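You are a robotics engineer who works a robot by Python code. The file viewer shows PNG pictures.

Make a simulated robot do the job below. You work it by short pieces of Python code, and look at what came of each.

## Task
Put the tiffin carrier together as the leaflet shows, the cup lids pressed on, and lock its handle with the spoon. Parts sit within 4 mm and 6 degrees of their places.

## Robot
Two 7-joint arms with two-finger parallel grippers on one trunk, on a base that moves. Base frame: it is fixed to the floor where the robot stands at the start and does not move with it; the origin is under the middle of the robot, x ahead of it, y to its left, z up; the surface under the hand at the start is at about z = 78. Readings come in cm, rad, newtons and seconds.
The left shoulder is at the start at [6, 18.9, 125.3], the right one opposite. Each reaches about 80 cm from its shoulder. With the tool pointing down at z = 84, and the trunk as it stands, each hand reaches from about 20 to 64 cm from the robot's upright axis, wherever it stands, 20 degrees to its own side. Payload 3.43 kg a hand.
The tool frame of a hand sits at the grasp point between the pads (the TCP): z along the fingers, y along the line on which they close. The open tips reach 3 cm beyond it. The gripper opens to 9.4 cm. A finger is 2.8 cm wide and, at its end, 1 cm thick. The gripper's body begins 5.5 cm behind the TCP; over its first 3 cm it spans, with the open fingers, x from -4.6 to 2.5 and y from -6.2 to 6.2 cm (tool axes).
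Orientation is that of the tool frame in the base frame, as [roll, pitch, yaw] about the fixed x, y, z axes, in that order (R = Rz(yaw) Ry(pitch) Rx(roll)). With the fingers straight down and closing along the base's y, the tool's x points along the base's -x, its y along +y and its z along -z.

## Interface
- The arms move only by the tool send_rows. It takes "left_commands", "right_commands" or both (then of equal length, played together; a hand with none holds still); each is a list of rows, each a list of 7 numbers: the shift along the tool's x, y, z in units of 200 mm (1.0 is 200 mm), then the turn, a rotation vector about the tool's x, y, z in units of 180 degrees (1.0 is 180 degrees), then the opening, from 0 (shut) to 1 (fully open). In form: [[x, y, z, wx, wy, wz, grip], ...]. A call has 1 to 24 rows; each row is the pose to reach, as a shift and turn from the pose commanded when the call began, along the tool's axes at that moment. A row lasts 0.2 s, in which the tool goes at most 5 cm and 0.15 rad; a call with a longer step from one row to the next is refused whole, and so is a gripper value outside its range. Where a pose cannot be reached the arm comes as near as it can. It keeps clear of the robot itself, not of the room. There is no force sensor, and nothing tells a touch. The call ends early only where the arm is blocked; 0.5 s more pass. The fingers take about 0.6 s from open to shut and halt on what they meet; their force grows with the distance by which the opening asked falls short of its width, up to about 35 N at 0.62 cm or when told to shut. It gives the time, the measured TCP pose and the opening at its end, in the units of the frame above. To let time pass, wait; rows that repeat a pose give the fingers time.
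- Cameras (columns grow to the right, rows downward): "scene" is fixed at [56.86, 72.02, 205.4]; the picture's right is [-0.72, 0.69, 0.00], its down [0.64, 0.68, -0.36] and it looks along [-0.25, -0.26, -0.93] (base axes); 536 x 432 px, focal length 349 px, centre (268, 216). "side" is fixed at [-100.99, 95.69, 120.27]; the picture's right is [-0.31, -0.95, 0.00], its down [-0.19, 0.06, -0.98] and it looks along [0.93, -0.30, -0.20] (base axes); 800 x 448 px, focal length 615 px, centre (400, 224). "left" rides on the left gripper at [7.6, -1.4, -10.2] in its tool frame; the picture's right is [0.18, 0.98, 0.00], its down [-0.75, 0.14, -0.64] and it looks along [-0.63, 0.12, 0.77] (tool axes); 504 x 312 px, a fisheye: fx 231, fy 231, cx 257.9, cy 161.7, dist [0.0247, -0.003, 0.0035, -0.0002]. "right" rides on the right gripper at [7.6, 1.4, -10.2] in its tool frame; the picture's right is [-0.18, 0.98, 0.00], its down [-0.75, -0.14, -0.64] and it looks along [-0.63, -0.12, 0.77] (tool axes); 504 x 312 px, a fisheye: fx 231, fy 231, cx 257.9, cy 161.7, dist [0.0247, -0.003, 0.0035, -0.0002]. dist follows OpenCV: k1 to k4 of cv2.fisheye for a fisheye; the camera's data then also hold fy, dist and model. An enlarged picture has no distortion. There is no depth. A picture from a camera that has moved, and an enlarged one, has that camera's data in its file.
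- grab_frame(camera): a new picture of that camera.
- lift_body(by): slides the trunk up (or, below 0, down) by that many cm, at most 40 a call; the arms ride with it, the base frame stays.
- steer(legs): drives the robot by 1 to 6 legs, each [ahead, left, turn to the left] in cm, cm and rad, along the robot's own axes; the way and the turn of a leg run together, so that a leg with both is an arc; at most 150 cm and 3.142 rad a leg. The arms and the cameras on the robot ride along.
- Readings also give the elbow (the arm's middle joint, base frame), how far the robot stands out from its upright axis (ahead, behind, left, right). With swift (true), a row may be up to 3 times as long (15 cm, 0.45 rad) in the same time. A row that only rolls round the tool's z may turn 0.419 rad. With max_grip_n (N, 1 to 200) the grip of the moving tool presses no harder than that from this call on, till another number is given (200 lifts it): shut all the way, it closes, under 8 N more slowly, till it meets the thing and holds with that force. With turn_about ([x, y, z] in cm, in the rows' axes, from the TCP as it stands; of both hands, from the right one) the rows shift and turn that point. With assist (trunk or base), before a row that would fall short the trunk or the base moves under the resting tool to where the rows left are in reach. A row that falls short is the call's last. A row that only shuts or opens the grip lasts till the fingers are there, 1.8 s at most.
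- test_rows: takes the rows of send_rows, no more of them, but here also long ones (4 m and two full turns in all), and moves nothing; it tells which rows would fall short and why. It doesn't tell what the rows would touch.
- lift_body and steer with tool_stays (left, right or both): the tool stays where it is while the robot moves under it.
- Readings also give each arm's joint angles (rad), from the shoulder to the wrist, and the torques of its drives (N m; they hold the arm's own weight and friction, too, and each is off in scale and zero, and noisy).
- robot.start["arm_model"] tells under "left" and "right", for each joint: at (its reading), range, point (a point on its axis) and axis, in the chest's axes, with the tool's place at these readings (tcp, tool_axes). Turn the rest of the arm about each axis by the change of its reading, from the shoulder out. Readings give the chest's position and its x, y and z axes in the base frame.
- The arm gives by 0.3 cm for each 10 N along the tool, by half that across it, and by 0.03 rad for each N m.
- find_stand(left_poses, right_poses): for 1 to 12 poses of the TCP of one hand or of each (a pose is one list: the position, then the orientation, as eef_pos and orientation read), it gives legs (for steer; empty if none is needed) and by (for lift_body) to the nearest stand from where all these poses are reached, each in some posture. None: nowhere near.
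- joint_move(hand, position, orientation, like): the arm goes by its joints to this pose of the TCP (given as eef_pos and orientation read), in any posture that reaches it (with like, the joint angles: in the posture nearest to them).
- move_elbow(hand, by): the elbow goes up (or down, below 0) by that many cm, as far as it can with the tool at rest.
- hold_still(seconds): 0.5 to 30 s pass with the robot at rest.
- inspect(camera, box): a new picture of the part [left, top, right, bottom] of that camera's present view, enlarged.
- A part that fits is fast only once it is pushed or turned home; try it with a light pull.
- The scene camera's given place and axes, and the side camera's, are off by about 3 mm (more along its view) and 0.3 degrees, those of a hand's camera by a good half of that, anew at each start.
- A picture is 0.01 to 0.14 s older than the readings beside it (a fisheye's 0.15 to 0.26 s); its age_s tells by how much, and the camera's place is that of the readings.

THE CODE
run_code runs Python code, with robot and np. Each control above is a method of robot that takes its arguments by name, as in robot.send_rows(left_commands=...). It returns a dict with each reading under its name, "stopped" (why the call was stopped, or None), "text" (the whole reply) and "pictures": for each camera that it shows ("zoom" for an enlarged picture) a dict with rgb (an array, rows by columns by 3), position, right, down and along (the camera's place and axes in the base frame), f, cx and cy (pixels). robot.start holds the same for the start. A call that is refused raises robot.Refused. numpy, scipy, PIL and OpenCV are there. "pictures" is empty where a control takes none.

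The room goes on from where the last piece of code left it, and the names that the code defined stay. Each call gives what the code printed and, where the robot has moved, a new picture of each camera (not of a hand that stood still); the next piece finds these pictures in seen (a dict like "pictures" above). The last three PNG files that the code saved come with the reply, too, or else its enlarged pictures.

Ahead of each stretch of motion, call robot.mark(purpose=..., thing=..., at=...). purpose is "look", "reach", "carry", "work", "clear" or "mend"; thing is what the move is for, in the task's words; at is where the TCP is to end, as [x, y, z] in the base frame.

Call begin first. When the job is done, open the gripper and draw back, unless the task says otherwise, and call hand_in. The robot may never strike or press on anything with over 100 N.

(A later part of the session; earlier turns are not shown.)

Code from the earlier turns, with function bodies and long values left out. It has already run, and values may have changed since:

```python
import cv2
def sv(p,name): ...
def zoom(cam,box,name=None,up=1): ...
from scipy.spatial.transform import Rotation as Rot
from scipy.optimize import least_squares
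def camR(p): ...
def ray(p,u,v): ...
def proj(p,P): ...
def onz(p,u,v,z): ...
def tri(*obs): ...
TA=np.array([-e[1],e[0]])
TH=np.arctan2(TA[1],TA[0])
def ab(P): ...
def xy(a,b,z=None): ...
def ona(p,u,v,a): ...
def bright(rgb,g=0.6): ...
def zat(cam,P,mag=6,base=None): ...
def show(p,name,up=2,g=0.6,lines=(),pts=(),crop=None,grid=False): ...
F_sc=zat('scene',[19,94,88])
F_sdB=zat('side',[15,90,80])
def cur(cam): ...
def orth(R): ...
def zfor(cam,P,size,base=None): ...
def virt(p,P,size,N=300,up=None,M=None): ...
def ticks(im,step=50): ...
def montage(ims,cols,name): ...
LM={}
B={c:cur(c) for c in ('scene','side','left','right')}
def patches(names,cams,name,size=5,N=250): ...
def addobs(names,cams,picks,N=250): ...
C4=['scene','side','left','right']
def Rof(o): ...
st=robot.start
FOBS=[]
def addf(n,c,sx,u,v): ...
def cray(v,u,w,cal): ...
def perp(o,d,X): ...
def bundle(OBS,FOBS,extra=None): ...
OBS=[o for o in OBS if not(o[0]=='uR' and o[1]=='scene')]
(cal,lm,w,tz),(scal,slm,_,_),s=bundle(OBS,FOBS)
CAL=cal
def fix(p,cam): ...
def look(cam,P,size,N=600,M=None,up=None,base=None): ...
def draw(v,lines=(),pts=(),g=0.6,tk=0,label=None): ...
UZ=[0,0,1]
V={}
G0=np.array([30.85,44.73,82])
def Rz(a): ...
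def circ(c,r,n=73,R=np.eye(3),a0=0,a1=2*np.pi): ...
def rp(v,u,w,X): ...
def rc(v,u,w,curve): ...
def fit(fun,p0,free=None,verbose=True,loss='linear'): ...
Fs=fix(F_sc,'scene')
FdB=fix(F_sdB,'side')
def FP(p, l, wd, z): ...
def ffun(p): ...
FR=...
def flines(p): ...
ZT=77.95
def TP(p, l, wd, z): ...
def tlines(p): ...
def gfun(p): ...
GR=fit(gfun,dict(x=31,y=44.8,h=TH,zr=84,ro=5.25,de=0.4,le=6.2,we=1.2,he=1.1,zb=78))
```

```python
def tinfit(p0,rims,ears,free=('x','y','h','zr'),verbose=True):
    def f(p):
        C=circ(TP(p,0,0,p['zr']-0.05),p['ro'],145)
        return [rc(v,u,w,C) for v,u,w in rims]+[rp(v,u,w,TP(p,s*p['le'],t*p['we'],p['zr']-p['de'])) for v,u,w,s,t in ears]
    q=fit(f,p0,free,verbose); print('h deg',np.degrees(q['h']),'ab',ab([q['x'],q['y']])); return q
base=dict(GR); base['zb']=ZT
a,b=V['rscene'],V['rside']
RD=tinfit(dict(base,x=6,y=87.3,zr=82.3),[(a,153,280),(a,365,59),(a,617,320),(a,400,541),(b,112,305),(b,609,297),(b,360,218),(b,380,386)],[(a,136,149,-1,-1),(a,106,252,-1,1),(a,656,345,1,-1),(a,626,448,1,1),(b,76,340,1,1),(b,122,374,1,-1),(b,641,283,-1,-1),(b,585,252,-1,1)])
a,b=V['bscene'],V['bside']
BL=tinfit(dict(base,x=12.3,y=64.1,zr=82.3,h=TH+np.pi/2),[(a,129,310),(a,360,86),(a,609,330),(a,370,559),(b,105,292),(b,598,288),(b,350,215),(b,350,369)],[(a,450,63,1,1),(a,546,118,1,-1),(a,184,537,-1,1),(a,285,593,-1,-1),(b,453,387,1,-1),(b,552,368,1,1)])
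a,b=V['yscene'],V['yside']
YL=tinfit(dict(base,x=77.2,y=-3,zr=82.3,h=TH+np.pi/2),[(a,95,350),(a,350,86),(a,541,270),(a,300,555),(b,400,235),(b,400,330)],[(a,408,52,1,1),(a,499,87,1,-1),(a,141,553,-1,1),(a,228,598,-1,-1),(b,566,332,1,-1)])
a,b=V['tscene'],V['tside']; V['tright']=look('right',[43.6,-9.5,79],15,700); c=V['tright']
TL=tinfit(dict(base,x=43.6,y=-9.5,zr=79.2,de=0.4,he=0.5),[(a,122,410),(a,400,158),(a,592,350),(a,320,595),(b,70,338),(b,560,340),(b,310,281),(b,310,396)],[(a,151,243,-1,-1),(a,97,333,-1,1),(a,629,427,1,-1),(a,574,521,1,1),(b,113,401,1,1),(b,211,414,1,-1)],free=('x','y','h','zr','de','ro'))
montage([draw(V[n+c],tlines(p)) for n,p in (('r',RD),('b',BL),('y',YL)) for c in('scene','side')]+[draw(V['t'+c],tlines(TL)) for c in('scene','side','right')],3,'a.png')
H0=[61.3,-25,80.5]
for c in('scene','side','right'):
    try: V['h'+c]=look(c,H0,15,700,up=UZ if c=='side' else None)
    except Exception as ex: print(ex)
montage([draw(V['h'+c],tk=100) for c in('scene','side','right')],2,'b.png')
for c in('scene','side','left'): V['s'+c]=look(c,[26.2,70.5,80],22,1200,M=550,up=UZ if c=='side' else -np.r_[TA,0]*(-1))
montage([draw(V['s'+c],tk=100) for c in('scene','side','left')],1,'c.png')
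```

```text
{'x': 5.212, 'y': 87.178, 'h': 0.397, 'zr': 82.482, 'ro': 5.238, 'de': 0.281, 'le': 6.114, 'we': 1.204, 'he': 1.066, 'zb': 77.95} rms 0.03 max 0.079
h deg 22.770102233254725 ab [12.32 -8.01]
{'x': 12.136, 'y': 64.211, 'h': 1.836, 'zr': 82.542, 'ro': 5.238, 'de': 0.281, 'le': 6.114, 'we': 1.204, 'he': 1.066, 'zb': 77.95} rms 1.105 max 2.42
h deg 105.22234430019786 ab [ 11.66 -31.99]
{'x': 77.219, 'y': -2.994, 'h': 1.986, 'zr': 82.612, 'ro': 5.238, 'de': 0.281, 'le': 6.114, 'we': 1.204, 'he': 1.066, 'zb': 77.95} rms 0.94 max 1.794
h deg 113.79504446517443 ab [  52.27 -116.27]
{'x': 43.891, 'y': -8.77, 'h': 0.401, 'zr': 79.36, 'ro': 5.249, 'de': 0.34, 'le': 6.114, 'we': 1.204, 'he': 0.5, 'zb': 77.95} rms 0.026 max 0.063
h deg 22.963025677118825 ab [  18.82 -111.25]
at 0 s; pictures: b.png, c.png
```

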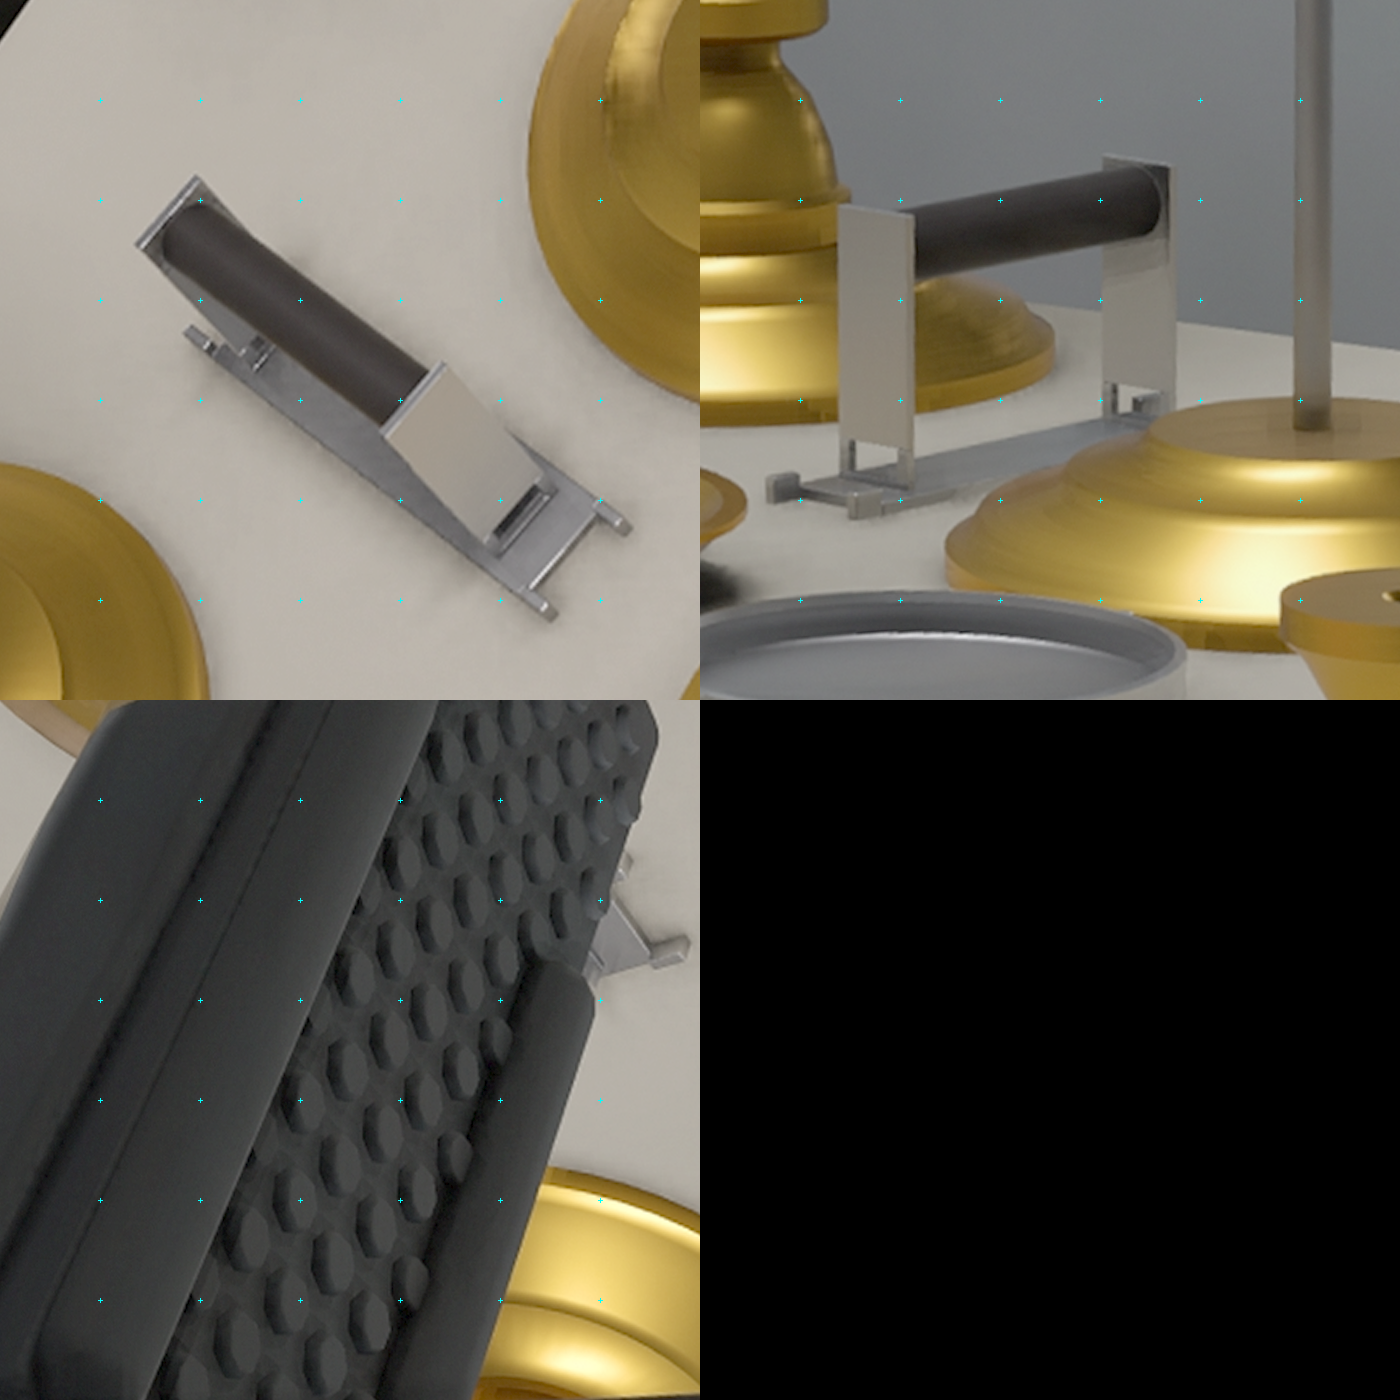

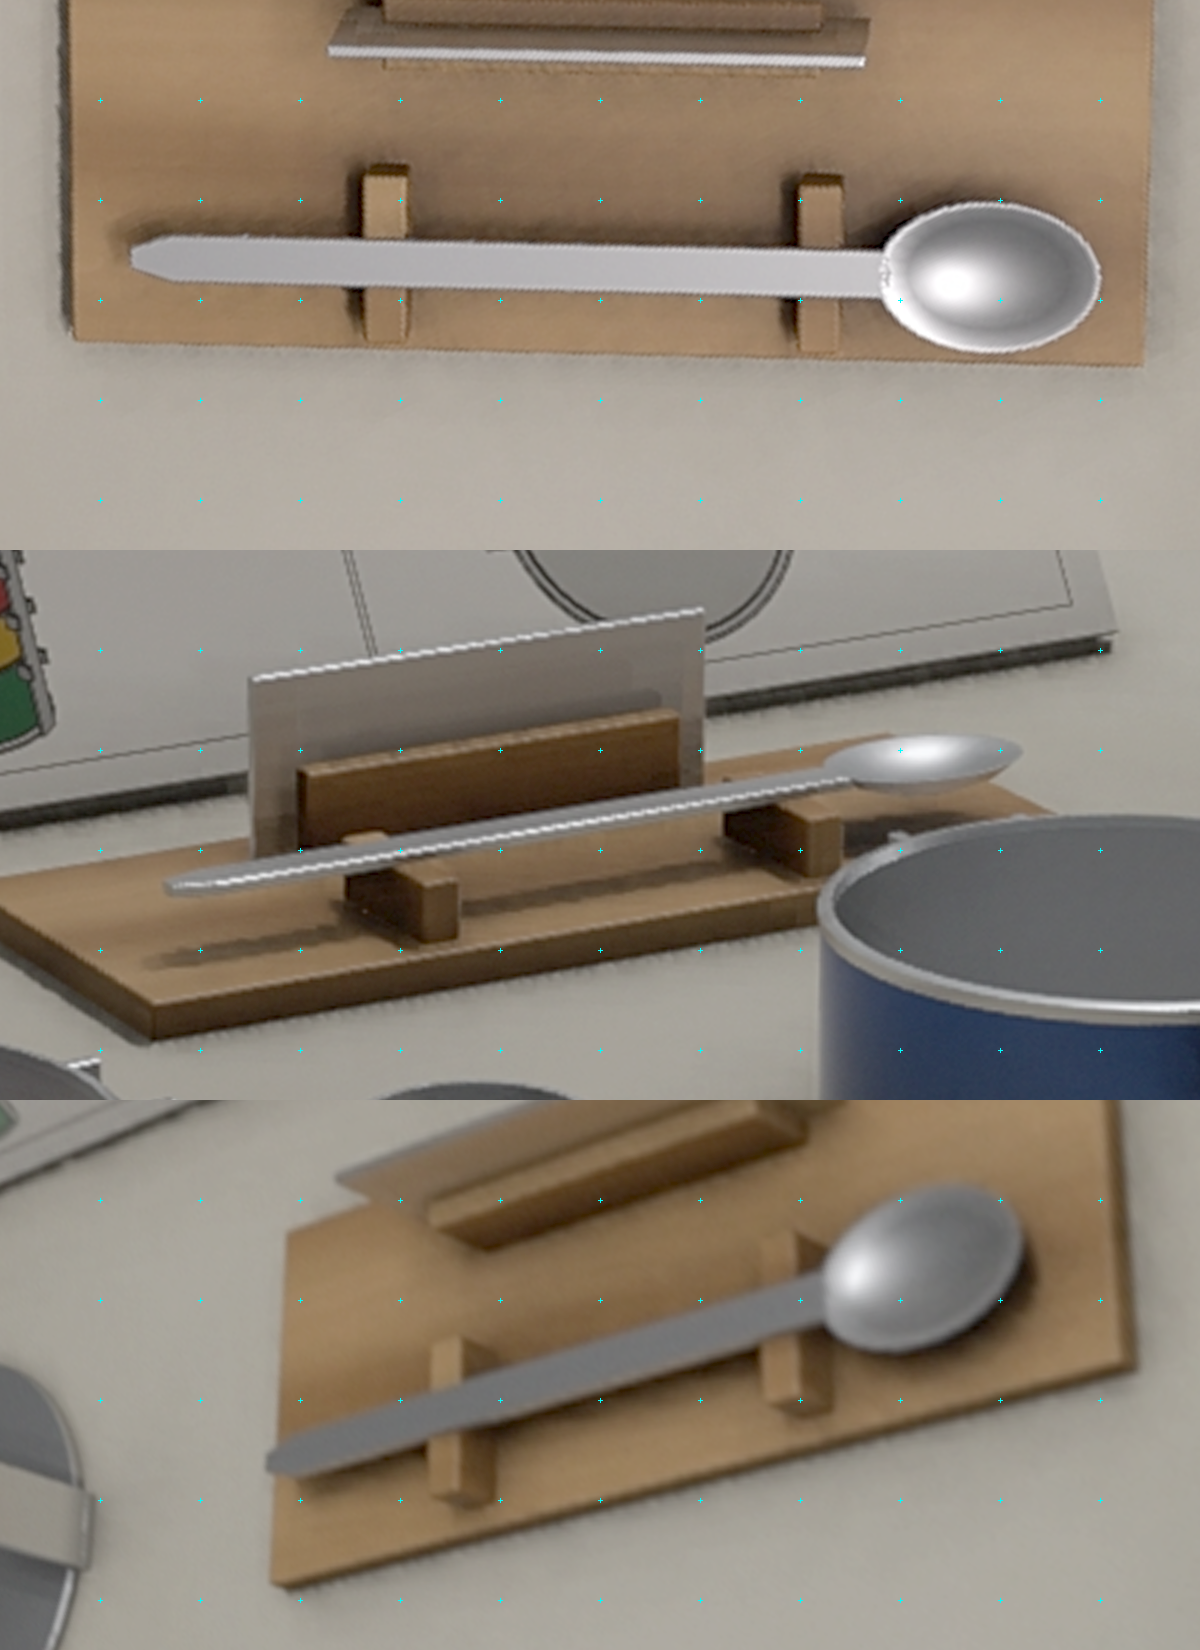

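```python
a,b=V['bscene'],V['bside']
BL=tinfit(dict(base,x=12.3,y=64.1,zr=82.3,h=TH+np.pi/2),[(a,129,310),(a,360,86),(a,609,330),(a,370,559),(b,105,292),(b,598,288),(b,350,215),(b,350,369)],[(a,450,63,1,-1),(a,546,118,1,1),(a,184,537,-1,-1),(a,285,593,-1,1),(b,453,387,1,1),(b,552,368,1,-1)])
a,b=V['yscene'],V['yside']
YL=tinfit(dict(base,x=77.2,y=-3,zr=82.3,h=TH+np.pi/2),[(a,95,350),(a,350,86),(a,541,270),(a,300,555),(b,400,235),(b,400,330)],[(a,408,52,1,-1),(a,499,87,1,1),(a,141,553,-1,-1),(a,228,598,-1,1),(b,566,332,1,1)])
montage([draw(V[n+c],tlines(p)) for n,p in (('b',BL),('y',YL)) for c in('scene','side')],2,'a.png')
# handle
a,b=V['hscene'],V['hside']
def hfun(p):
    P=lambda *q:TP(p,*q); lp,wp,zt=p['lp'],p['wp'],p['zt']
    r=[rp(a,135,244,P(-lp,wp,zt)),rp(a,196,175,P(-lp,-wp,zt)),rp(a,385,434,P(lp,wp,zt)),rp(a,446,365,P(lp,-wp,zt))]
    r+=[rp(b,138,205,P(lp,wp,zt)),rp(b,209,216,P(lp,-wp,zt)),rp(b,476,165,P(-lp,-wp,zt)),rp(b,402,155,P(-lp+0.15,wp,zt))]
    r+=[rp(b,141,473,P(lp,wp,p['zp'])),rp(b,209,487,P(lp,-wp,p['zp'])),rp(b,151,439,P(lp,p['ww'],p['zw'])),rp(b,200,448,P(lp,-p['ww'],p['zw']))]
    r+=[rp(a,549,611,P(p['le'],p['we'],p['ze'])),rp(a,624,525,P(p['le'],-p['we'],p['ze'])),rp(a,187,329,P(-p['le'],p['we'],p['ze'])),rp(b,72,478,P(p['le'],p['we'],p['ze'])),rp(b,154,496,P(p['le'],-p['we'],p['ze'])),rp(b,154,518,P(p['le'],-p['we'],p['zb']))]
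    r+=[rp(a,532,585,P(p['lb'],p['we']-0.15,p['zp'])),rp(a,592,516,P(p['lb'],-p['we']+0.15,p['zp']))]
    return r
HD=fit(hfun,dict(x=61.3,y=-25,h=0.1,lp=4,wp=1,zt=84,zp=78.3,ww=0.7,zw=79,le=6.1,we=1.2,ze=78.5,zb=78,lb=5.3)); print(np.degrees(HD['h']),ab([HD['x'],HD['y']]))
# spoon, divider
a,b,c=V['sscene'],V['sside'],V['sleft']
for n,o in dict(tip=[(a,132,258),(b,167,335),(c,268,363)],bowlend=[(a,1100,280),(b,1021,197),(c,1022,125)],neckN=[(a,885,297),(b,852,229)],neckF=[(a,885,251),(b,825,218)],shN=[(a,178,282),(b,218,335)],dL=[(a,329,50),(b,251,128),(c,335,77)],dR=[(a,865,62),(b,703,58)],blkL=[(a,385,341),(b,440,329)],blkR=[(a,818,351),(b,824,266)]).items():
    X,e=tri(*[(v,u+.5,w+.5) for v,u,w in o]); LM[n]=X; print(n,X,ab(X),e)
print('holder top',ab(ona(b,303,220,ab(LM['dL'])[0]-0.8)),ab(ona(b,678,164,ab(LM['dR'])[0]-0.8)))
print('bowl sides',ab(onz(a,990,202,80.4)),ab(onz(a,990,352,80.4)))
items=dict(cup1=[9.6,75.9,79.5],cup2=[53.8,13.2,79.5],lid1=[13.5,46.4,78.5],lid2=[35,-0.5,78.5])
for n,P in items.items():
    for cc in('scene','side'): V[n+cc]=look(cc,P,6,350,up=UZ if cc=='side' else None)
montage([draw(V[n+cc],tk=50) for cc in('scene','side') for n in items],4,'b.png')
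```

```text
{'x': 12.131, 'y': 64.194, 'h': 1.825, 'zr': 82.522, 'ro': 5.238, 'de': 0.281, 'le': 6.114, 'we': 1.204, 'he': 1.066, 'zb': 77.95} rms 0.024 max 0.046
h deg 104.55795298436598 ab [ 11.65 -32.  ]
{'x': 77.18, 'y': -3.265, 'h': 2.022, 'zr': 82.517, 'ro': 5.238, 'de': 0.281, 'le': 6.114, 'we': 1.204, 'he': 1.066, 'zb': 77.95} rms 0.03 max 0.069
h deg 115.83507667304053 ab [  52.15 -116.51]
{'x': 61.554, 'y': -24.137, 'h': 0.187, 'lp': 4.186, 'wp': 0.988, 'zt': 84.153, 'zp': 78.357, 'ww': 0.714, 'zw': 79.148, 'le': 6.139, 'we': 1.18, 'ze': 78.481, 'zb': 78.021, 'lb': 5.346} rms 0.024 max 0.085
10.688674558620622 [  30.74 -131.4 ]
tip [23.7  78.78 80.12] [ 27.22 -21.8   80.12] [0.05, 0.07, 0.03]
bowlend [29.22 61.82 80.16] [ 27.12 -39.63  80.16] [0.07, 0.09, 0.12]
neckN [27.56 65.43 80.16] [ 26.69 -35.68  80.16] [0.0, 0.0]
neckF [28.38 65.74 80.15] [ 27.56 -35.65  80.15] [0.03, 0.03]
shN [23.55 77.87 80.13] [ 26.79 -22.62  80.13] [0.08, 0.08]
dL [29.09 76.45 82.31] [ 31.6  -25.71  82.31] [0.04, 0.04, 0.0]
dR [32.04 67.3  82.34] [ 31.52 -35.32  82.34] [0.03, 0.03]
blkL [23.69 73.88 79.95] [ 25.67 -26.45  79.95] [0.03, 0.03]
blkR [26.14 66.27 79.93] [ 25.6  -34.44  79.93] [0.02, 0.02]
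holder top [ 30.8  -26.3   80.67] [ 30.72 -34.26  80.6 ]
bowl sides [ 28.55 -37.57  80.4 ] [ 25.75 -37.61  80.4 ]
at 0 s; pictures: a.png, b.png
```

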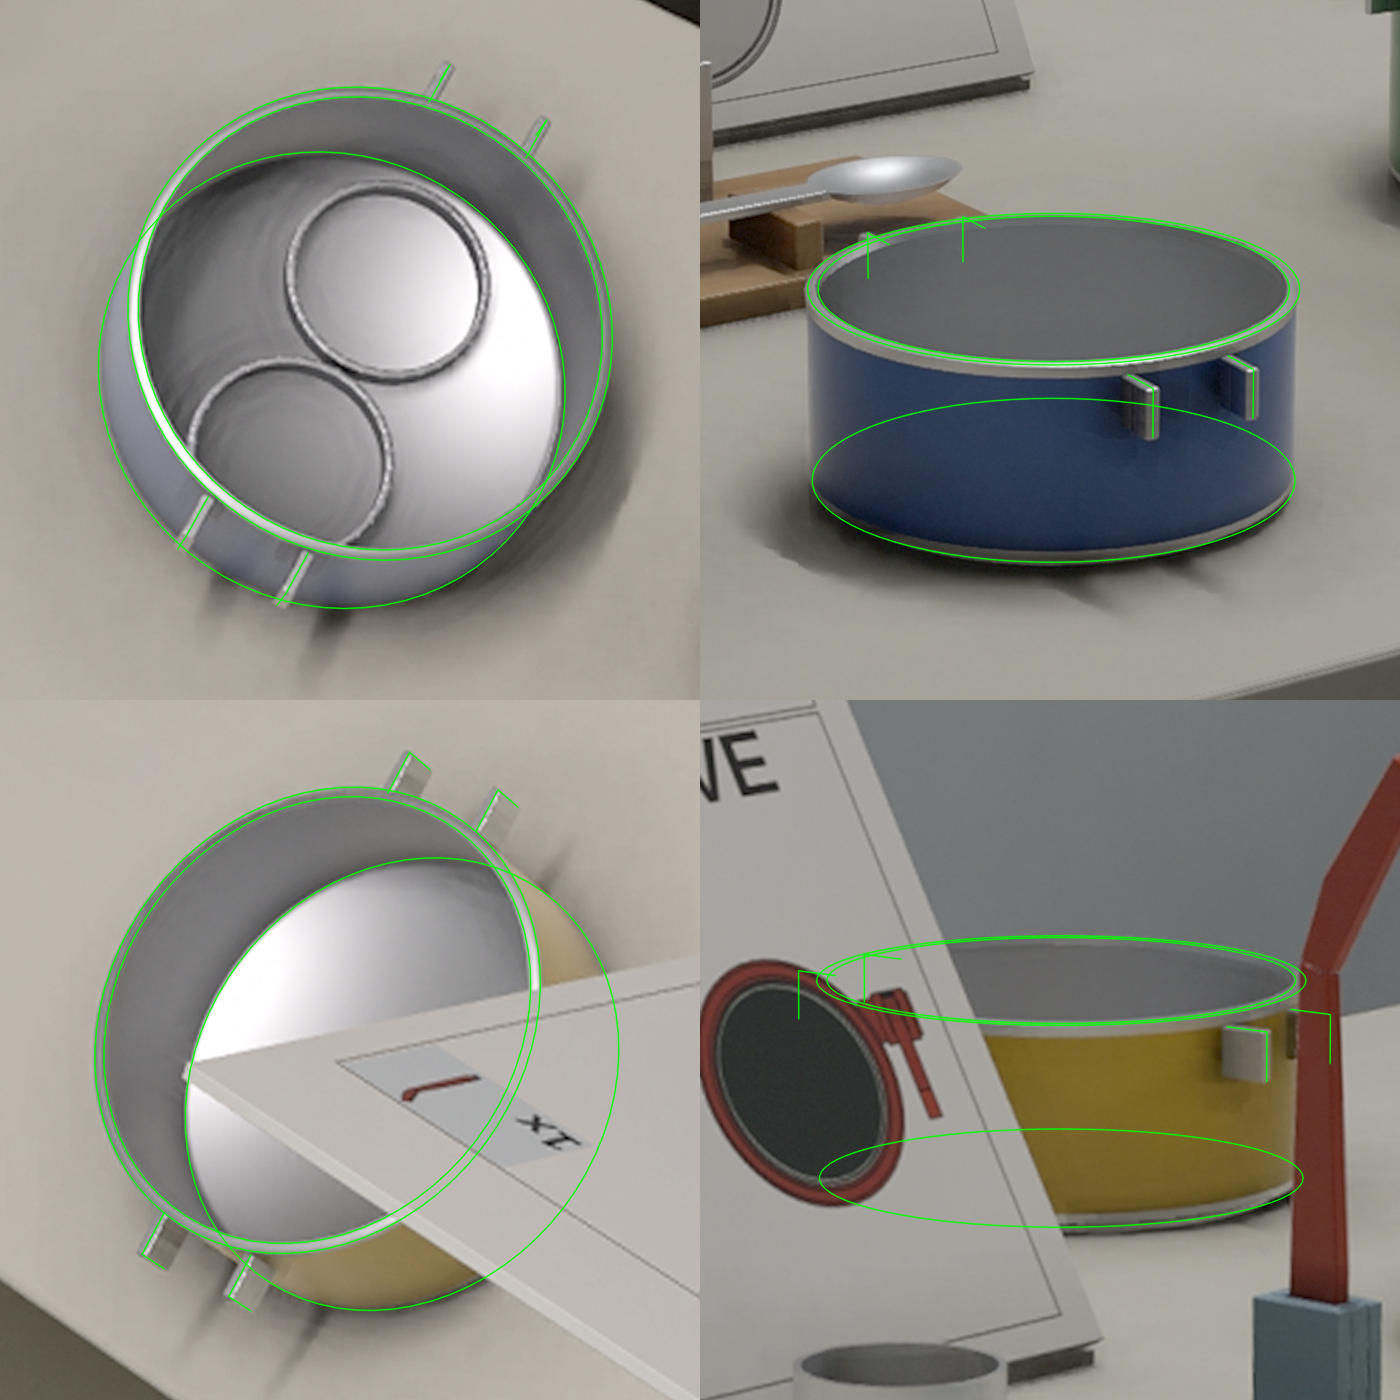

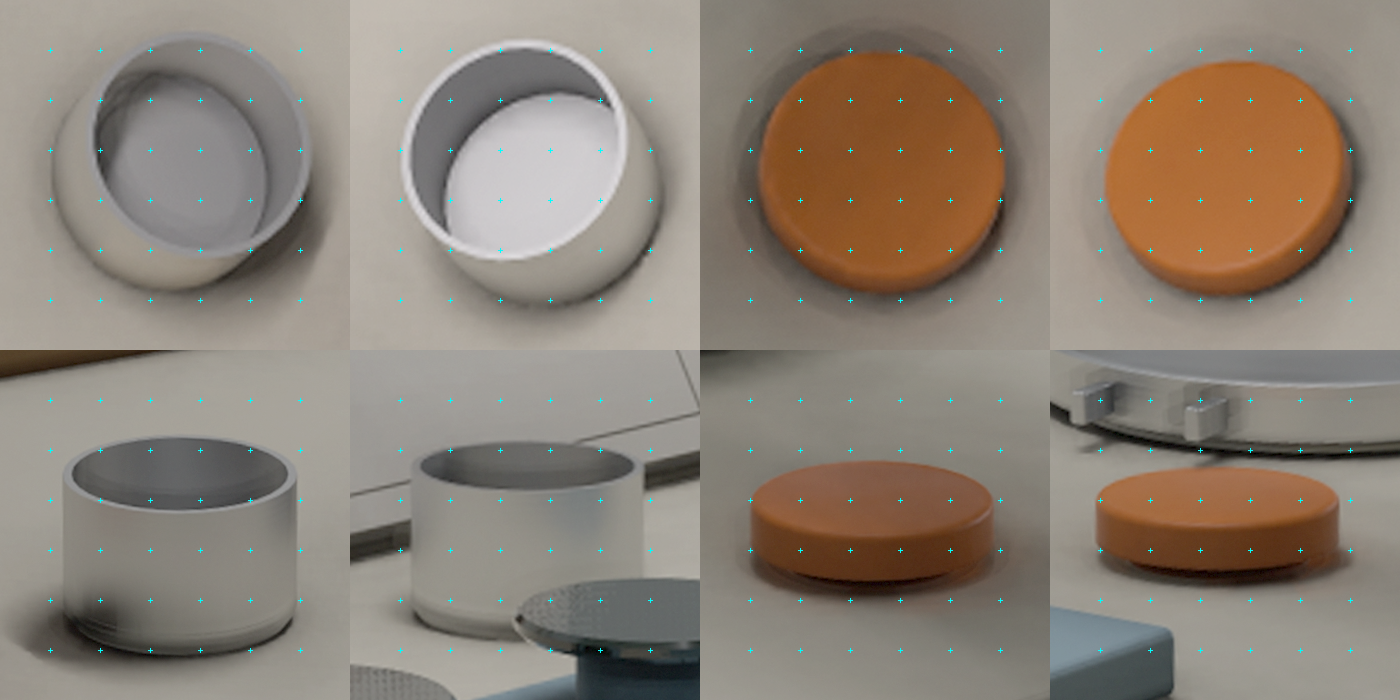

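```python
def cylfit(p0,tops,free=('x','y','z','r'),verbose=True):
    q=fit(lambda p:[rc(v,u,w,circ([p['x'],p['y'],p['z']],p['r'],145)) for v,u,w in tops],p0,free,verbose); print(ab([q['x'],q['y']])); return q
a,b=V['cup1scene'],V['cup1side']; C1=cylfit(dict(x=9.6,y=75.9,z=80.6,r=2),[(a,88,135),(a,190,30),(a,315,155),(a,215,257),(b,63,125),(b,297,125),(b,180,85),(b,180,164)])
a,b=V['cup2scene'],V['cup2side']; C2=cylfit(dict(x=53.8,y=13.2,z=80.6,r=2),[(a,52,160),(a,172,39),(a,278,140),(a,150,262),(b,62,116),(b,293,116),(b,178,90),(b,178,142)])
a,b=V['lid1scene'],V['lid1side']; D1=cylfit(dict(x=13.5,y=46.4,z=79.1,r=2),[(a,60,165),(a,180,51),(a,305,165),(b,50,150),(b,294,150),(b,172,110),(b,172,189)])
a,b=V['lid2scene'],V['lid2side']; D2=cylfit(dict(x=35,y=-0.5,z=79.1,r=2),[(a,55,180),(a,185,60),(b,46,148),(b,289,148),(b,168,117),(b,168,179)])
print('lid skirt bottom',fit(lambda p:[rc(V['lid1side'],172,231,circ([D1['x'],D1['y'],p['z']],D1['r']))],dict(z=78.3)))
print('cup bottom',fit(lambda p:[rc(V['cup1side'],180,305,circ([C1['x'],C1['y'],p['z']],C1['r']-0.15))],dict(z=78)))
a=V['bscene']
def ringf(p):
    r=[]
    for s,pts in((1,[(288,278),(385,184),(487,280),(392,378)]),(-1,[(283,360),(390,462),(192,440),(360,532)])):
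        r+=[rc(a,u,w,circ(TP(BL,s*p['l'],p['w'],p['z']),p['r'],145)) for u,w in pts]
    return r
RG=fit(ringf,dict(l=2.2,w=0,z=78.8,r=2.15))
a,b=V['rscene'],V['rside']
for o in ([(a,303,486),(b,287,279)],[(a,331,495),(b,260,284)]):
    X,e=tri(*[(v,u+.5,w+.5) for v,u,w in o]); print('slot rib inner top',Rz(-RD['h'])@(X-[RD['x'],RD['y'],RD['zr']]),e)
scf,sdf=fix(B['scene'],'scene'),fix(B['side'],'side')
def both(u1,v1,u2,v2):
    X,e=tri((scf,u1,v1),(sdf,u2,v2)); return ab(X),e[0]
print('sun TR',both(83,234,485.5,148.5),'sun TL',both(196,300,375.5,155),'sun BR',both(138,223.5,517,237),'sun BL',ab(onz(scf,232,275,78.5)))
print('tif TL',both(384,393,173,169),'tif TR',both(243,318,337.5,159),'tif BL',both(375,346,202,299),'tif BR',both(268,287,369,268))
print('rod base',ab(onz(scf,121,156,81.5)),'rod top',ab(ona(scf,91.5,118,ab(onz(scf,121,156,81.5))[0])))
print('lamp base',ab(onz(scf,65,192,79)),'lamp top',ab(ona(scf,10,149,ab(onz(scf,65,192,79))[0])),'lamp dish',ab(ona(scf,26,160,ab(onz(scf,65,192,79))[0])))
print('dish',ab(onz(scf,126,195,80)),'temples',both(170,184,538,201),both(229,213,475,210))
pl=np.array(st['left_eef_pos']);pr=np.array(st['right_eef_pos'])
V['hl_d']=look('side',pl+[0,0,9],28,900,up=UZ);V['hr_s']=look('scene',pr+[0,0,9],26,700);V['hl_s']=look('scene',pl+[0,0,9],26,700)
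def box(x0,x1,y0,y1,z0,z1):
    c=lambda z:np.array([[x0,y0,z],[x1,y0,z],[x1,y1,z],[x0,y1,z],[x0,y0,z]],float)
    return [c(z0),c(z1)]+[np.array([a,b]) for a,b in zip(c(z0)[:4],c(z1)[:4])]
def tow(L,p,R): return [np.array(l)@R.T+p for l in L]
HB=box(-2.5,2.5,-6.2,6.2,-8.5,-5.5)+box(-1.35,1.35,4.69,5.69,-5.5,3)+box(-1.35,1.35,-5.69,-4.69,-5.5,3)
Rl=Rof(st['left_orientation']);Rr=Rof(st['right_orientation'])
montage([draw(V['hl_d'],tow(HB,pl,Rl),g=0.4,tk=100)],1,'a.png')
montage([draw(V['hr_s'],tow(HB,pr,Rr),g=0.5,tk=100),draw(V['hl_s'],tow(HB,pl,Rl),g=0.5,tk=100)],2,'b.png')
```

```text
{'x': 9.237, 'y': 75.862, 'z': 80.547, 'r': 1.998} rms 0.007 max 0.012
[ 12.57 -20.02]
{'x': 53.68, 'y': 13.213, 'z': 80.555, 'r': 1.995} rms 0.016 max 0.029
[ 35.03 -93.47]
{'x': 13.441, 'y': 46.473, 'z': 78.991, 'r': 2.098} rms 0.009 max 0.013
[  7.31 -49.23]
{'x': 35.002, 'y': -0.35, 'z': 78.994, 'r': 2.082} rms 0.016 max 0.03
[  13.03 -100.46]
{'z': 78.228} rms 0.0 max 0.0
lid skirt bottom {'z': 78.22781266635172}
{'z': 77.952} rms 0.0 max 0.0
cup bottom {'z': 77.95173887968498}
{'l': 2.336, 'w': 0.017, 'z': 78.9, 'r': 2.21} rms 0.017 max 0.033
slot rib inner top [ 4.3  -0.39 -0.99] [0.05, 0.05]
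slot rib inner top [ 4.28  0.27 -1.  ] [0.06, 0.06]
sun TR (array([  54.  , -103.56,  104.41]), 0.13) sun TL (array([ 54.6 , -62.55, 104.62]), 0.13) sun BR (array([  39.98, -104.24,   78.48]), 0.14) sun BL [ 40.22 -62.09  78.5 ]
tif TL (array([ 51.6 ,  -6.98, 104.71]), 0.17) tif TR (array([ 52.41, -48.72, 104.45]), 0.2) tif BL (array([38.25, -6.91, 78.64]), 0.0) tif BR (array([ 37.77, -48.57,  78.52]), 0.15)
rod base [  19.89 -125.79   81.5 ] rod top [  19.89 -126.34  106.06]
lamp base [  42.96 -137.22   79.  ] lamp top [  42.96 -136.95  111.04] lamp dish [  42.96 -134.34  106.43]
dish [  32.76 -114.49   80.  ] temples (array([ 24.4 , -95.32,  92.76]), 0.21) (array([ 23.92, -71.23,  92.85]), 0.02)
at 0 s; pictures: a.png, b.png
```

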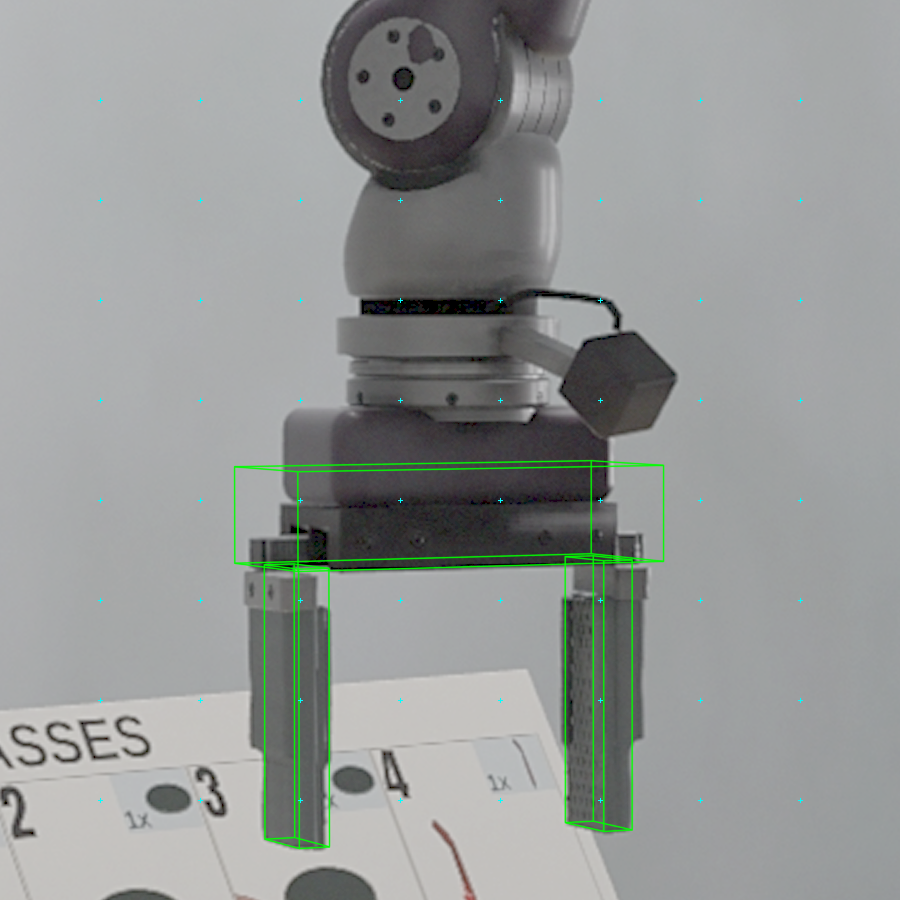

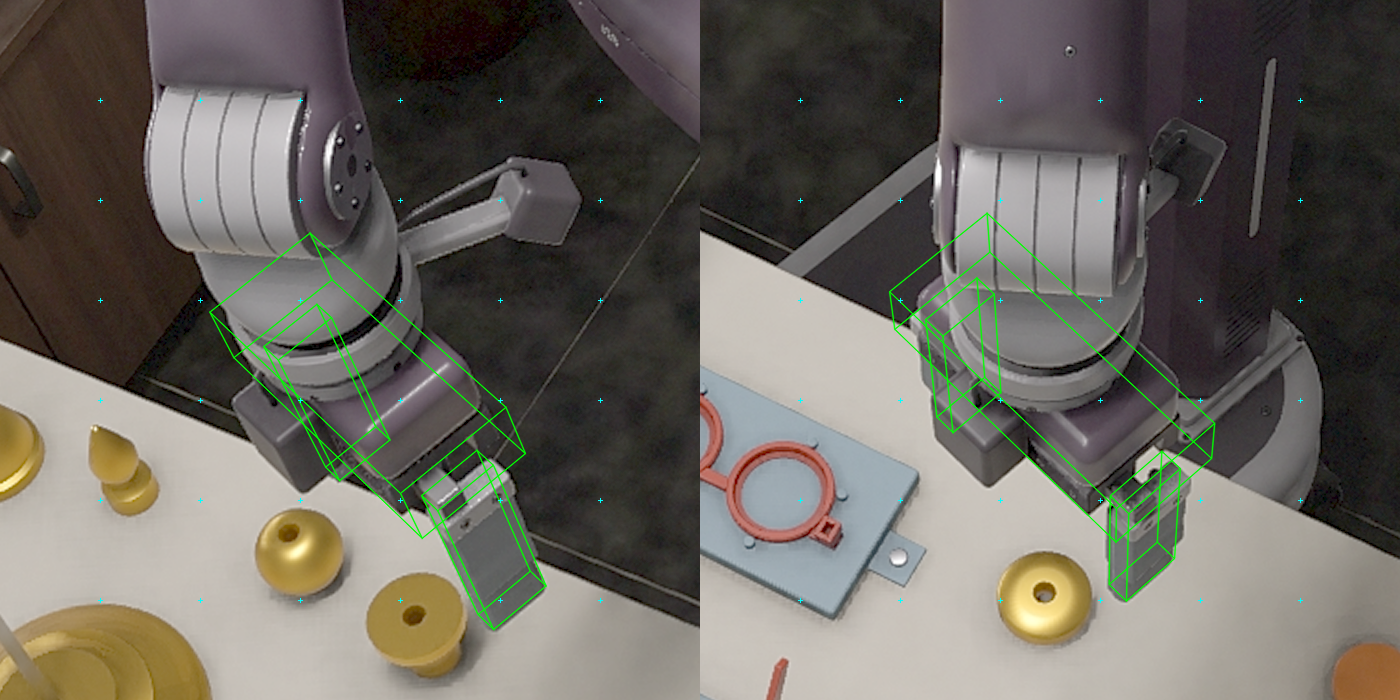

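```python
AM=robot.start['arm_model']
def fk(h,q):
    m=AM[h]; R=np.eye(3); t=np.zeros(3); pts=[]
    for i in range(7):
        p=np.array(m['point'][i]); pts.append(R@p+t)
        Ri=Rot.from_rotvec(np.array(m['axis'][i])/np.linalg.norm(m['axis'][i])*(q[i]-m['at'][i])).as_matrix()
        t=t+R@(p-Ri@p); R=R@Ri
    return R@np.array(m['tcp'])+t,R@orth(np.array(m['tool_axes']).T),pts
def Rd(xdir_deg):
    """tool pointing down, its x (camera side) along this base heading"""
    a=np.radians(xdir_deg); x=np.array([np.cos(a),np.sin(a),0]); z=np.array([0,0,-1.]); return np.stack([x,np.cross(z,x),z],1)
def ik(h,p,R,stand,q0=None):
    bx,by,bh,cz=stand; Rb=Rz(bh); pc=Rb.T@(np.array(p)-[bx,by,cz])+[0.32,-0.12,0]; Rc=Rb.T@R; m=AM[h]; lo,hi=np.array(m['range']).T
    def f(q):
        P,Q,_=fk(h,q); return np.r_[P-pc,20*Rot.from_matrix(Q.T@Rc).as_rotvec(),0.01*(q-(lo+hi)/2)/(hi-lo)]
    if q0 is None:
        q0=np.array(m['at']); sh=np.array(m['point'][1]); az=np.arctan2(*(pc-sh)[1::-1]); psi=np.arctan2(-Rc[1,0],-Rc[0,0]); sg=1 if h=='left' else -1
        q0[0]=sg*az; q0[6]=np.clip((psi-az+np.pi)%(2*np.pi)-np.pi,-2.9,2.9); q0[1:4]=[0.5,0.5,1.5]
    s=least_squares(f,np.clip(q0,lo+1e-3,hi-1e-3),bounds=(lo,hi)); return s.x,round(float(np.linalg.norm(s.fun[:6])),2)
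THd=np.degrees(TH)
def stand(a,b,hd,cz): return np.r_[xy(a,b),TH+np.radians(hd),cz]
S1=stand(-7,-90,12,125.3); SF=stand(-19.5,-14,0,131)
def tgrip(p,side,phi=0,depth=2.2):
    """TCP for a pinch on the wall; side=+1/-1 along the tin's cross axis"""
    a=p['h']+np.radians(phi); n=side*np.array([np.cos(a),np.sin(a),0]); return np.array([p['x'],p['y'],p['zr']+3-depth])+5.03*n
print('yellow',ik('right',tgrip(YL,1),Rd(np.degrees(YL['h'])+90),S1))
print('green',ik('left',tgrip(GR,-1),Rd(np.degrees(GR['h'])+90),S1),ik('left',tgrip(GR,-1),Rd(np.degrees(GR['h'])-90),S1))
for cz in(125.3,131,135):
    SF[3]=cz;print(cz)
    for h,P,d in[('left',xy(23,-8.2,85),90),('left',xy(23,-8.2,110),90),('right',xy(23,-8.2,110),-90),('right',xy(23,-8.2,89),-90),('right',xy(28,-8.2,108),180),('right',xy(28,-8.2,111),-90),('right',xy(31.5,-30.5,84),-90),('right',xy(7.3,-49,81),-90)]:
        print(h,ab(P),*ik(h,P,Rd(THd+d),SF))
def ony(p,u,v,y):
    o,d=ray(p,u,v); return o+d*(y-o[1])/d[1]
print('mast front',[ony(sdf,670,300,y) for y in(0,5,10)],'platform bottom',ony(sdf,640,172,25))
```

```text
yellow (array([ 0.3 ,  1.36,  0.29,  0.9 , -0.  ,  0.6 , -0.21]), 0.0)
green (array([ 0.34,  0.87,  0.67,  1.74, -0.01, -0.14, -2.18]), 0.0) (array([ 0.34,  0.87,  0.67,  1.74, -0.01, -0.14,  0.96]), 0.0)
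125.3
left [23.  -8.2 85. ] [-0.34  1.01  0.52  1.38  0.01  0.24 -1.24] 0.0
left [ 23.   -8.2 110. ] [-0.34  0.35  0.44  1.66  0.    0.7  -1.23] 0.0
right [ 23.   -8.2 110. ] [-0.59  0.51  0.38  1.43 -0.    0.82 -0.98] 0.0
right [23.  -8.2 89. ] [-0.59  1.01  0.44  1.25 -0.    0.45 -0.98] 0.0
right [ 28.   -8.2 108. ] [-0.53  0.69  0.33  1.23 -0.    0.89  0.53] 0.0
right [ 28.   -8.2 111. ] [-0.53  0.65  0.32  1.22 -0.    0.96 -1.04] 0.0
right [ 31.5 -30.5  84. ] [-0.05  1.2   0.39  1.1  -0.    0.45 -1.52] 0.0
right [  7.3 -49.   81. ] [ 0.65  0.67  1.3   1.18  1.92 -0.    2.14] 0.0
131
left [23.  -8.2 85. ] [-0.34  1.21  0.49  1.23  0.01  0.21 -1.24] 0.0
left [ 23.   -8.2 110. ] [-0.34  0.47  0.47  1.65  0.    0.55 -1.23] 0.0
right [ 23.   -8.2 110. ] [-0.59  0.62  0.41  1.42 -0.    0.69 -0.98] 0.0
right [23.  -8.2 89. ] [-0.59  1.19  0.41  1.13 -0.    0.41 -0.98] 0.0
right [ 28.   -8.2 108. ] [-0.53  0.8   0.35  1.22 -0.    0.77  0.53] 0.0
right [ 28.   -8.2 111. ] [-0.53  0.74  0.34  1.23 -0.    0.83 -1.04] 0.0
right [ 31.5 -30.5  84. ] [-0.05  1.41  0.34  0.95 -0.    0.45 -1.52] 0.0
right [  7.3 -49.   81. ] [ 0.65  0.91  1.3   0.93  1.92 -0.    2.14] 0.0
135
left [23.  -8.2 85. ] [-0.34  1.36  0.45  1.12  0.01  0.21 -1.24] 0.0
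left [ 23.   -8.2 110. ] [-0.34  0.57  0.49  1.62  0.    0.46 -1.23] 0.0
right [ 23.   -8.2 110. ] [-0.59  0.7   0.43  1.4  -0.    0.61 -0.98] 0.0
right [23.  -8.2 89. ] [-0.59  1.34  0.38  1.03 -0.    0.4  -0.98] 0.0
right [ 28.   -8.2 108. ] [-0.53  0.89  0.36  1.19 -0.    0.71  0.53] 0.0
right [ 28.   -8.2 111. ] [-0.53  0.82  0.36  1.21 -0.    0.76 -1.04] 0.0
right [ 31.5 -30.5  84. ] [-0.05  1.58  0.27  0.82 -0.    0.47 -1.52] 0.0
right [  7.3 -49.   81. ] [ 0.65  1.11  1.24  0.8   1.92 -0.    2.14] 0.0
mast front [array([ 1.92,  0.  , 77.29]), array([-3.44,  5.  , 79.55]), array([-8.81, 10.  , 81.8 ])] platform bottom [-15.45  25.   108.06]
at 0 s; pictures: none, as the robot has not moved
```

```python
from scipy.spatial.transform import Slerp
ST=dict(robot.start); GRIP={'left':1.0,'right':1.0}
def upd(r):
    global ST
    ST={**ST,**{k:v for k,v in r.items() if k!='pictures'}}
    if r.get('stopped'): print('STOPPED:',r['stopped'])
    return r
def pose(h): return np.array(ST[h+'_eef_pos'],float),Rof(ST[h+'_orientation'])
def rep(*hs):
    for h in hs or('left','right'):
        p,R=pose(h); print(h,'pos',p,'ab',ab(p),'xdir-TH %.2f'%(np.degrees(np.arctan2(R[1,0],R[0,0]))-THd),'tilt',np.degrees(R[:2,2]),'gap',ST[h+'_finger_gap'],'q',np.array(ST[h+'_joint angles']),'tq',np.array(ST[h+'_joint torques']))
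    b=ST['robot x, y, heading']; print('t',ST['time_s'],'base ab',ab(b[:2]),'hd %.2f'%np.degrees(b[2]-TH),'chest z',ST['chest position'][2])
def legs_to(*stands):
    b=np.array(ST['robot x, y, heading'],float); L=[]
    for s in stands:
        d=Rz(-b[2])[:2,:2]@(np.array(s[:2])-b[:2]); t=s[2]-b[2]
        Vm=np.eye(2) if abs(t)<1e-6 else np.array([[np.sin(t),np.cos(t)-1],[1-np.cos(t),np.sin(t)]])/t
        L.append([float(x) for x in np.r_[np.linalg.solve(Vm,d),t]]); b=np.array(s[:3])
    return L
def curve(h,wps,blend=4):
    """dense path through waypoints (pos,R,gap cm or None), corners rounded"""
    p,R=pose(h); P=[p];Q=[R];G=[GRIP[h]]
    for w in wps:
        P.append(P[-1] if w[0] is None else np.array(w[0],float)); Q.append(Q[-1] if w[1] is None else w[1]); G.append(G[-1] if len(w)<3 or w[2] is None else min(1,w[2]/9.4))
    P=np.array(P); n=len(P)-1; s=np.linspace(0,n,200*n+1); X=np.stack([np.interp(s,range(n+1),P[:,k]) for k in range(3)],1)
    for i in range(1,n):
        l0=np.linalg.norm(P[i]-P[i-1]);l1=np.linalg.norm(P[i+1]-P[i]); b=blend[i-1] if np.ndim(blend) else blend
        b=min(b,0.5*l0,0.5*l1)
        if b<1e-3: continue
        s0,s1=i-b/l0,i+b/l1; A=P[i]+(P[i-1]-P[i])*b/l0; Bq=P[i]+(P[i+1]-P[i])*b/l1; m=(s>s0)&(s<s1)
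        t=np.interp(s[m],[s0,i,s1],[0,.5,1])[:,None]; X[m]=(1-t)**2*A+2*t*(1-t)*P[i]+t*t*Bq
    return X,Slerp(range(n+1),Rot.from_matrix(Q))(s),np.interp(s,range(n+1),G),s
def timing(c,v,w,acc):
    X,Q,G,s=c; vv=np.array(v,float)[np.minimum(s[:-1].astype(int),len(v)-1)] if np.ndim(v) else np.full(len(s)-1,float(v))
    ds=np.linalg.norm(np.diff(X,axis=0),axis=1); dw=(Q[:-1].inv()*Q[1:]).magnitude()
    L=np.maximum(np.maximum(ds,dw*4.6/w),1e-6); u=np.r_[np.minimum(4.6,vv*L/np.maximum(ds,1e-9)),0]; u[0]=0
    for i in range(1,len(u)): u[i]=min(u[i],np.sqrt(u[i-1]**2+2*acc*L[i-1]))
    for i in range(len(u)-2,-1,-1): u[i]=min(u[i],np.sqrt(u[i+1]**2+2*acc*L[i]))
    return np.r_[0,np.cumsum(2*L/np.maximum(u[:-1]+u[1:],1e-9))]
def mkrows(h,c,T,n):
    X,Q,G,s=c; p,R=pose(h); rows=[]; k=np.interp(np.arange(1,n+1)/n*T[-1],T,np.arange(len(T))); sl=Slerp(np.arange(len(T)),Q)
    for kk in np.minimum(k,len(T)-1):
        x=np.array([np.interp(kk,np.arange(len(T)),X[:,j]) for j in range(3)])
        rows.append([float(a) for a in np.r_[R.T@(x-p)/20,(Rot.from_matrix(R).inv()*sl(kk)).as_rotvec()/np.pi,np.clip(np.interp(kk,np.arange(len(T)),G),0,1)]])
    return rows
def plan(left=None,right=None,v=4.6,w=0.14,acc=2.0,blend=4,nmin=1):
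    C={};T={}
    for h,wp in(('left',left),('right',right)):
        if wp: C[h]=curve(h,wp,blend[h] if isinstance(blend,dict) else blend); T[h]=timing(C[h],v[h] if isinstance(v,dict) else v,w,acc)
    n=max(nmin,int(np.ceil(max(t[-1] for t in T.values()))))
    return {h+'_commands':mkrows(h,C[h],T[h],n) for h in C}
def go(left=None,right=None,test=False,extra={},**kw):
    rows=plan(left,right,**kw); n=len(next(iter(rows.values())))
    if test or n>24:
        print('rows',n); 
        if n<=24: print(robot.test_rows(**rows)['text'])
        return rows
    r=upd(robot.send_rows(**rows,**extra))
    for k,vv in rows.items(): GRIP[k.split('_')[0]]=vv[-1][6]
    for h,wp in(('left',left),('right',right)):
        if wp:
            tp=[w[0] for w in wp if w[0] is not None]; tr=[w[1] for w in wp if w[1] is not None]; p,R=pose(h)
            print(h,'rows',n,'err',(p-tp[-1]) if tp else '',np.degrees(Rot.from_matrix(R@tr[-1].T).as_rotvec()) if tr else '')
    return r
def grip(left=None,right=None,**extra):
    rows={}
    for h,g in(('left',left),('right',right)):
        if g is not None: GRIP[h]=min(1,g/9.4); rows[h+'_commands']=[[0,0,0,0,0,0,GRIP[h]]]
    return upd(robot.send_rows(**rows,**extra))
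def mark(purpose,thing,at): robot.mark(purpose=purpose,thing=thing,at=[round(float(a),1) for a in at])
PY=tgrip(YL,1); RY=Rd(np.degrees(YL['h'])+90); PG=tgrip(GR,-1); RGn=Rd(np.degrees(GR['h'])-90)
print(legs_to(S1))
mark('reach','yellow tin and green tin',PY)
r=upd(robot.steer(legs=legs_to(S1))); print(r['text']); rep()
```

```text
[[12.789780710481152, -0.13807261205522914, 0.5287615246384401]]
time_s: 2.0
left_eef_pos: [15.34, 47.39, 107.03]
left_orientation: [-3.141, 0.001, -2.609]
left_finger_gap: 9.38
left_joint angles: [0.74, 0.035, 0.634, 2.103, 0.002, 0.37, -0.74]
left_joint torques: [-0.1, -7.42, -7.02, -2.84, -0.08, 0.06, -0.12]
left_elbow: [11.67, 35.01, 151.61]
right_eef_pos: [41.32, 22.25, 109.73]
right_orientation: [-3.14, 0.0, -2.61]
right_finger_gap: 9.39
right_joint angles: [-0.618, 0.419, 0.152, 2.004, -0.002, 0.569, 0.62]
right_joint torques: [0.53, -14.5, -6.04, -5.13, 0.1, 0.16, -0.06]
right_elbow: [34.11, 6.17, 151.14]
trunk travel left (down, up): [-82.5, 16.5]
robot x, y, heading: [12.05, 3.14, 0.529]
stands out: [40.3, 26.5, 42.8, 27.9]
chest position: [12.12, 3.16, 125.26]
chest axes: [[0.862, 0.5069, 0.0], [-0.5069, 0.862, -0.0009], [-0.0005, 0.0008, 1.0]]
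left pos [ 15.34  47.39 107.03] ab [  9.4  -48.96 107.03] xdir-TH -167.84 tilt [ 0.07 -0.  ] gap 9.38 q [ 0.74  0.04  0.63  2.1   0.    0.37 -0.74] tq [-0.1  -7.42 -7.02 -2.84 -0.08  0.06 -0.12]
right pos [ 41.32  22.25 109.73] ab [ 26.14 -81.   109.73] xdir-TH -167.90 tilt [ 0.05 -0.08] gap 9.39 q [-0.62  0.42  0.15  2.   -0.    0.57  0.62] tq [  0.53 -14.5   -6.04  -5.13   0.1    0.16  -0.06]
t 2.0 base ab [ -7.65 -89.92] hd 11.96 chest z 125.26
at 2 s; pictures: scene, right, left, side
```

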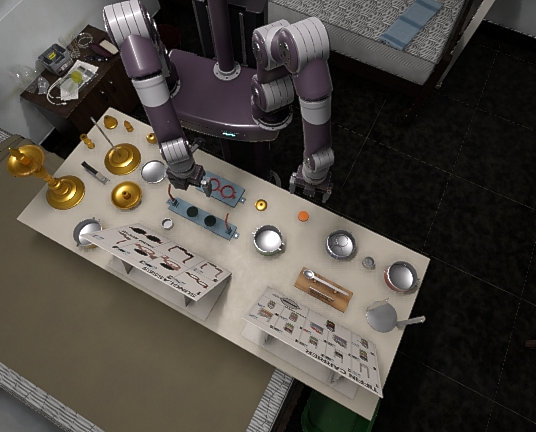

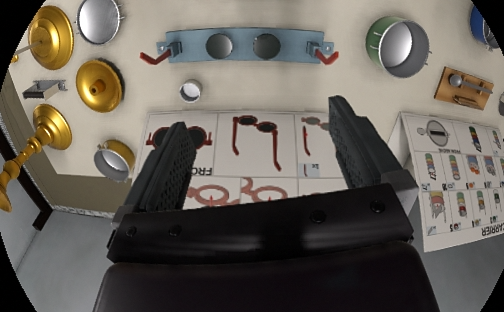

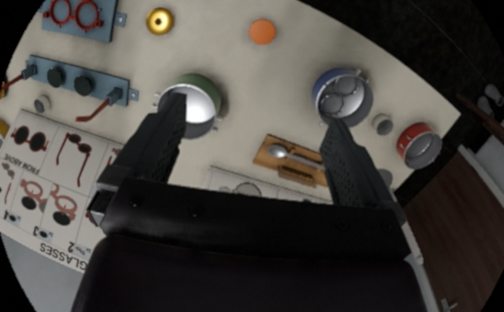

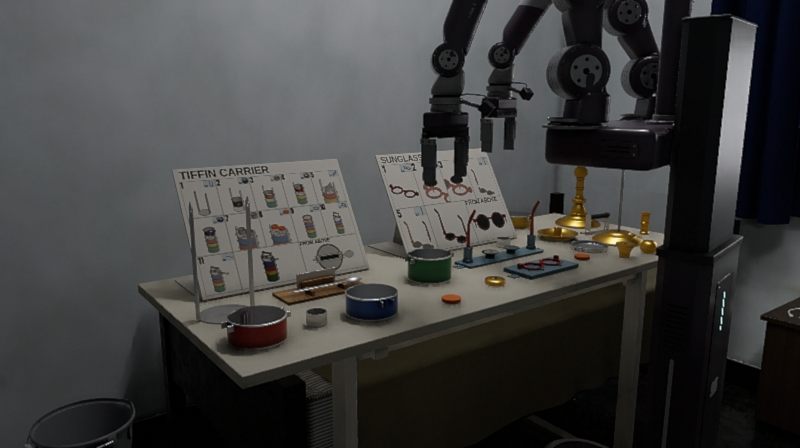

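```python
LM.update(lm)
B={c:cur(c) for c in C4}
N1=['s1','s2','s3','s4','donut'];N2=['w1','w2','w3','uR','c1']
patches(N1,['left','right'],'a.png'); patches(N2,['left','right'],'b.png')
v=look('right',[YL['x'],YL['y'],81],15,600); v2=look('right',[GR['x'],GR['y'],82],15,600)
montage([draw(v,tlines(YL)),draw(v2,tlines(GR))],2,'c.png')
```

```text
at 2 s; pictures: a.png, b.png, c.png
```

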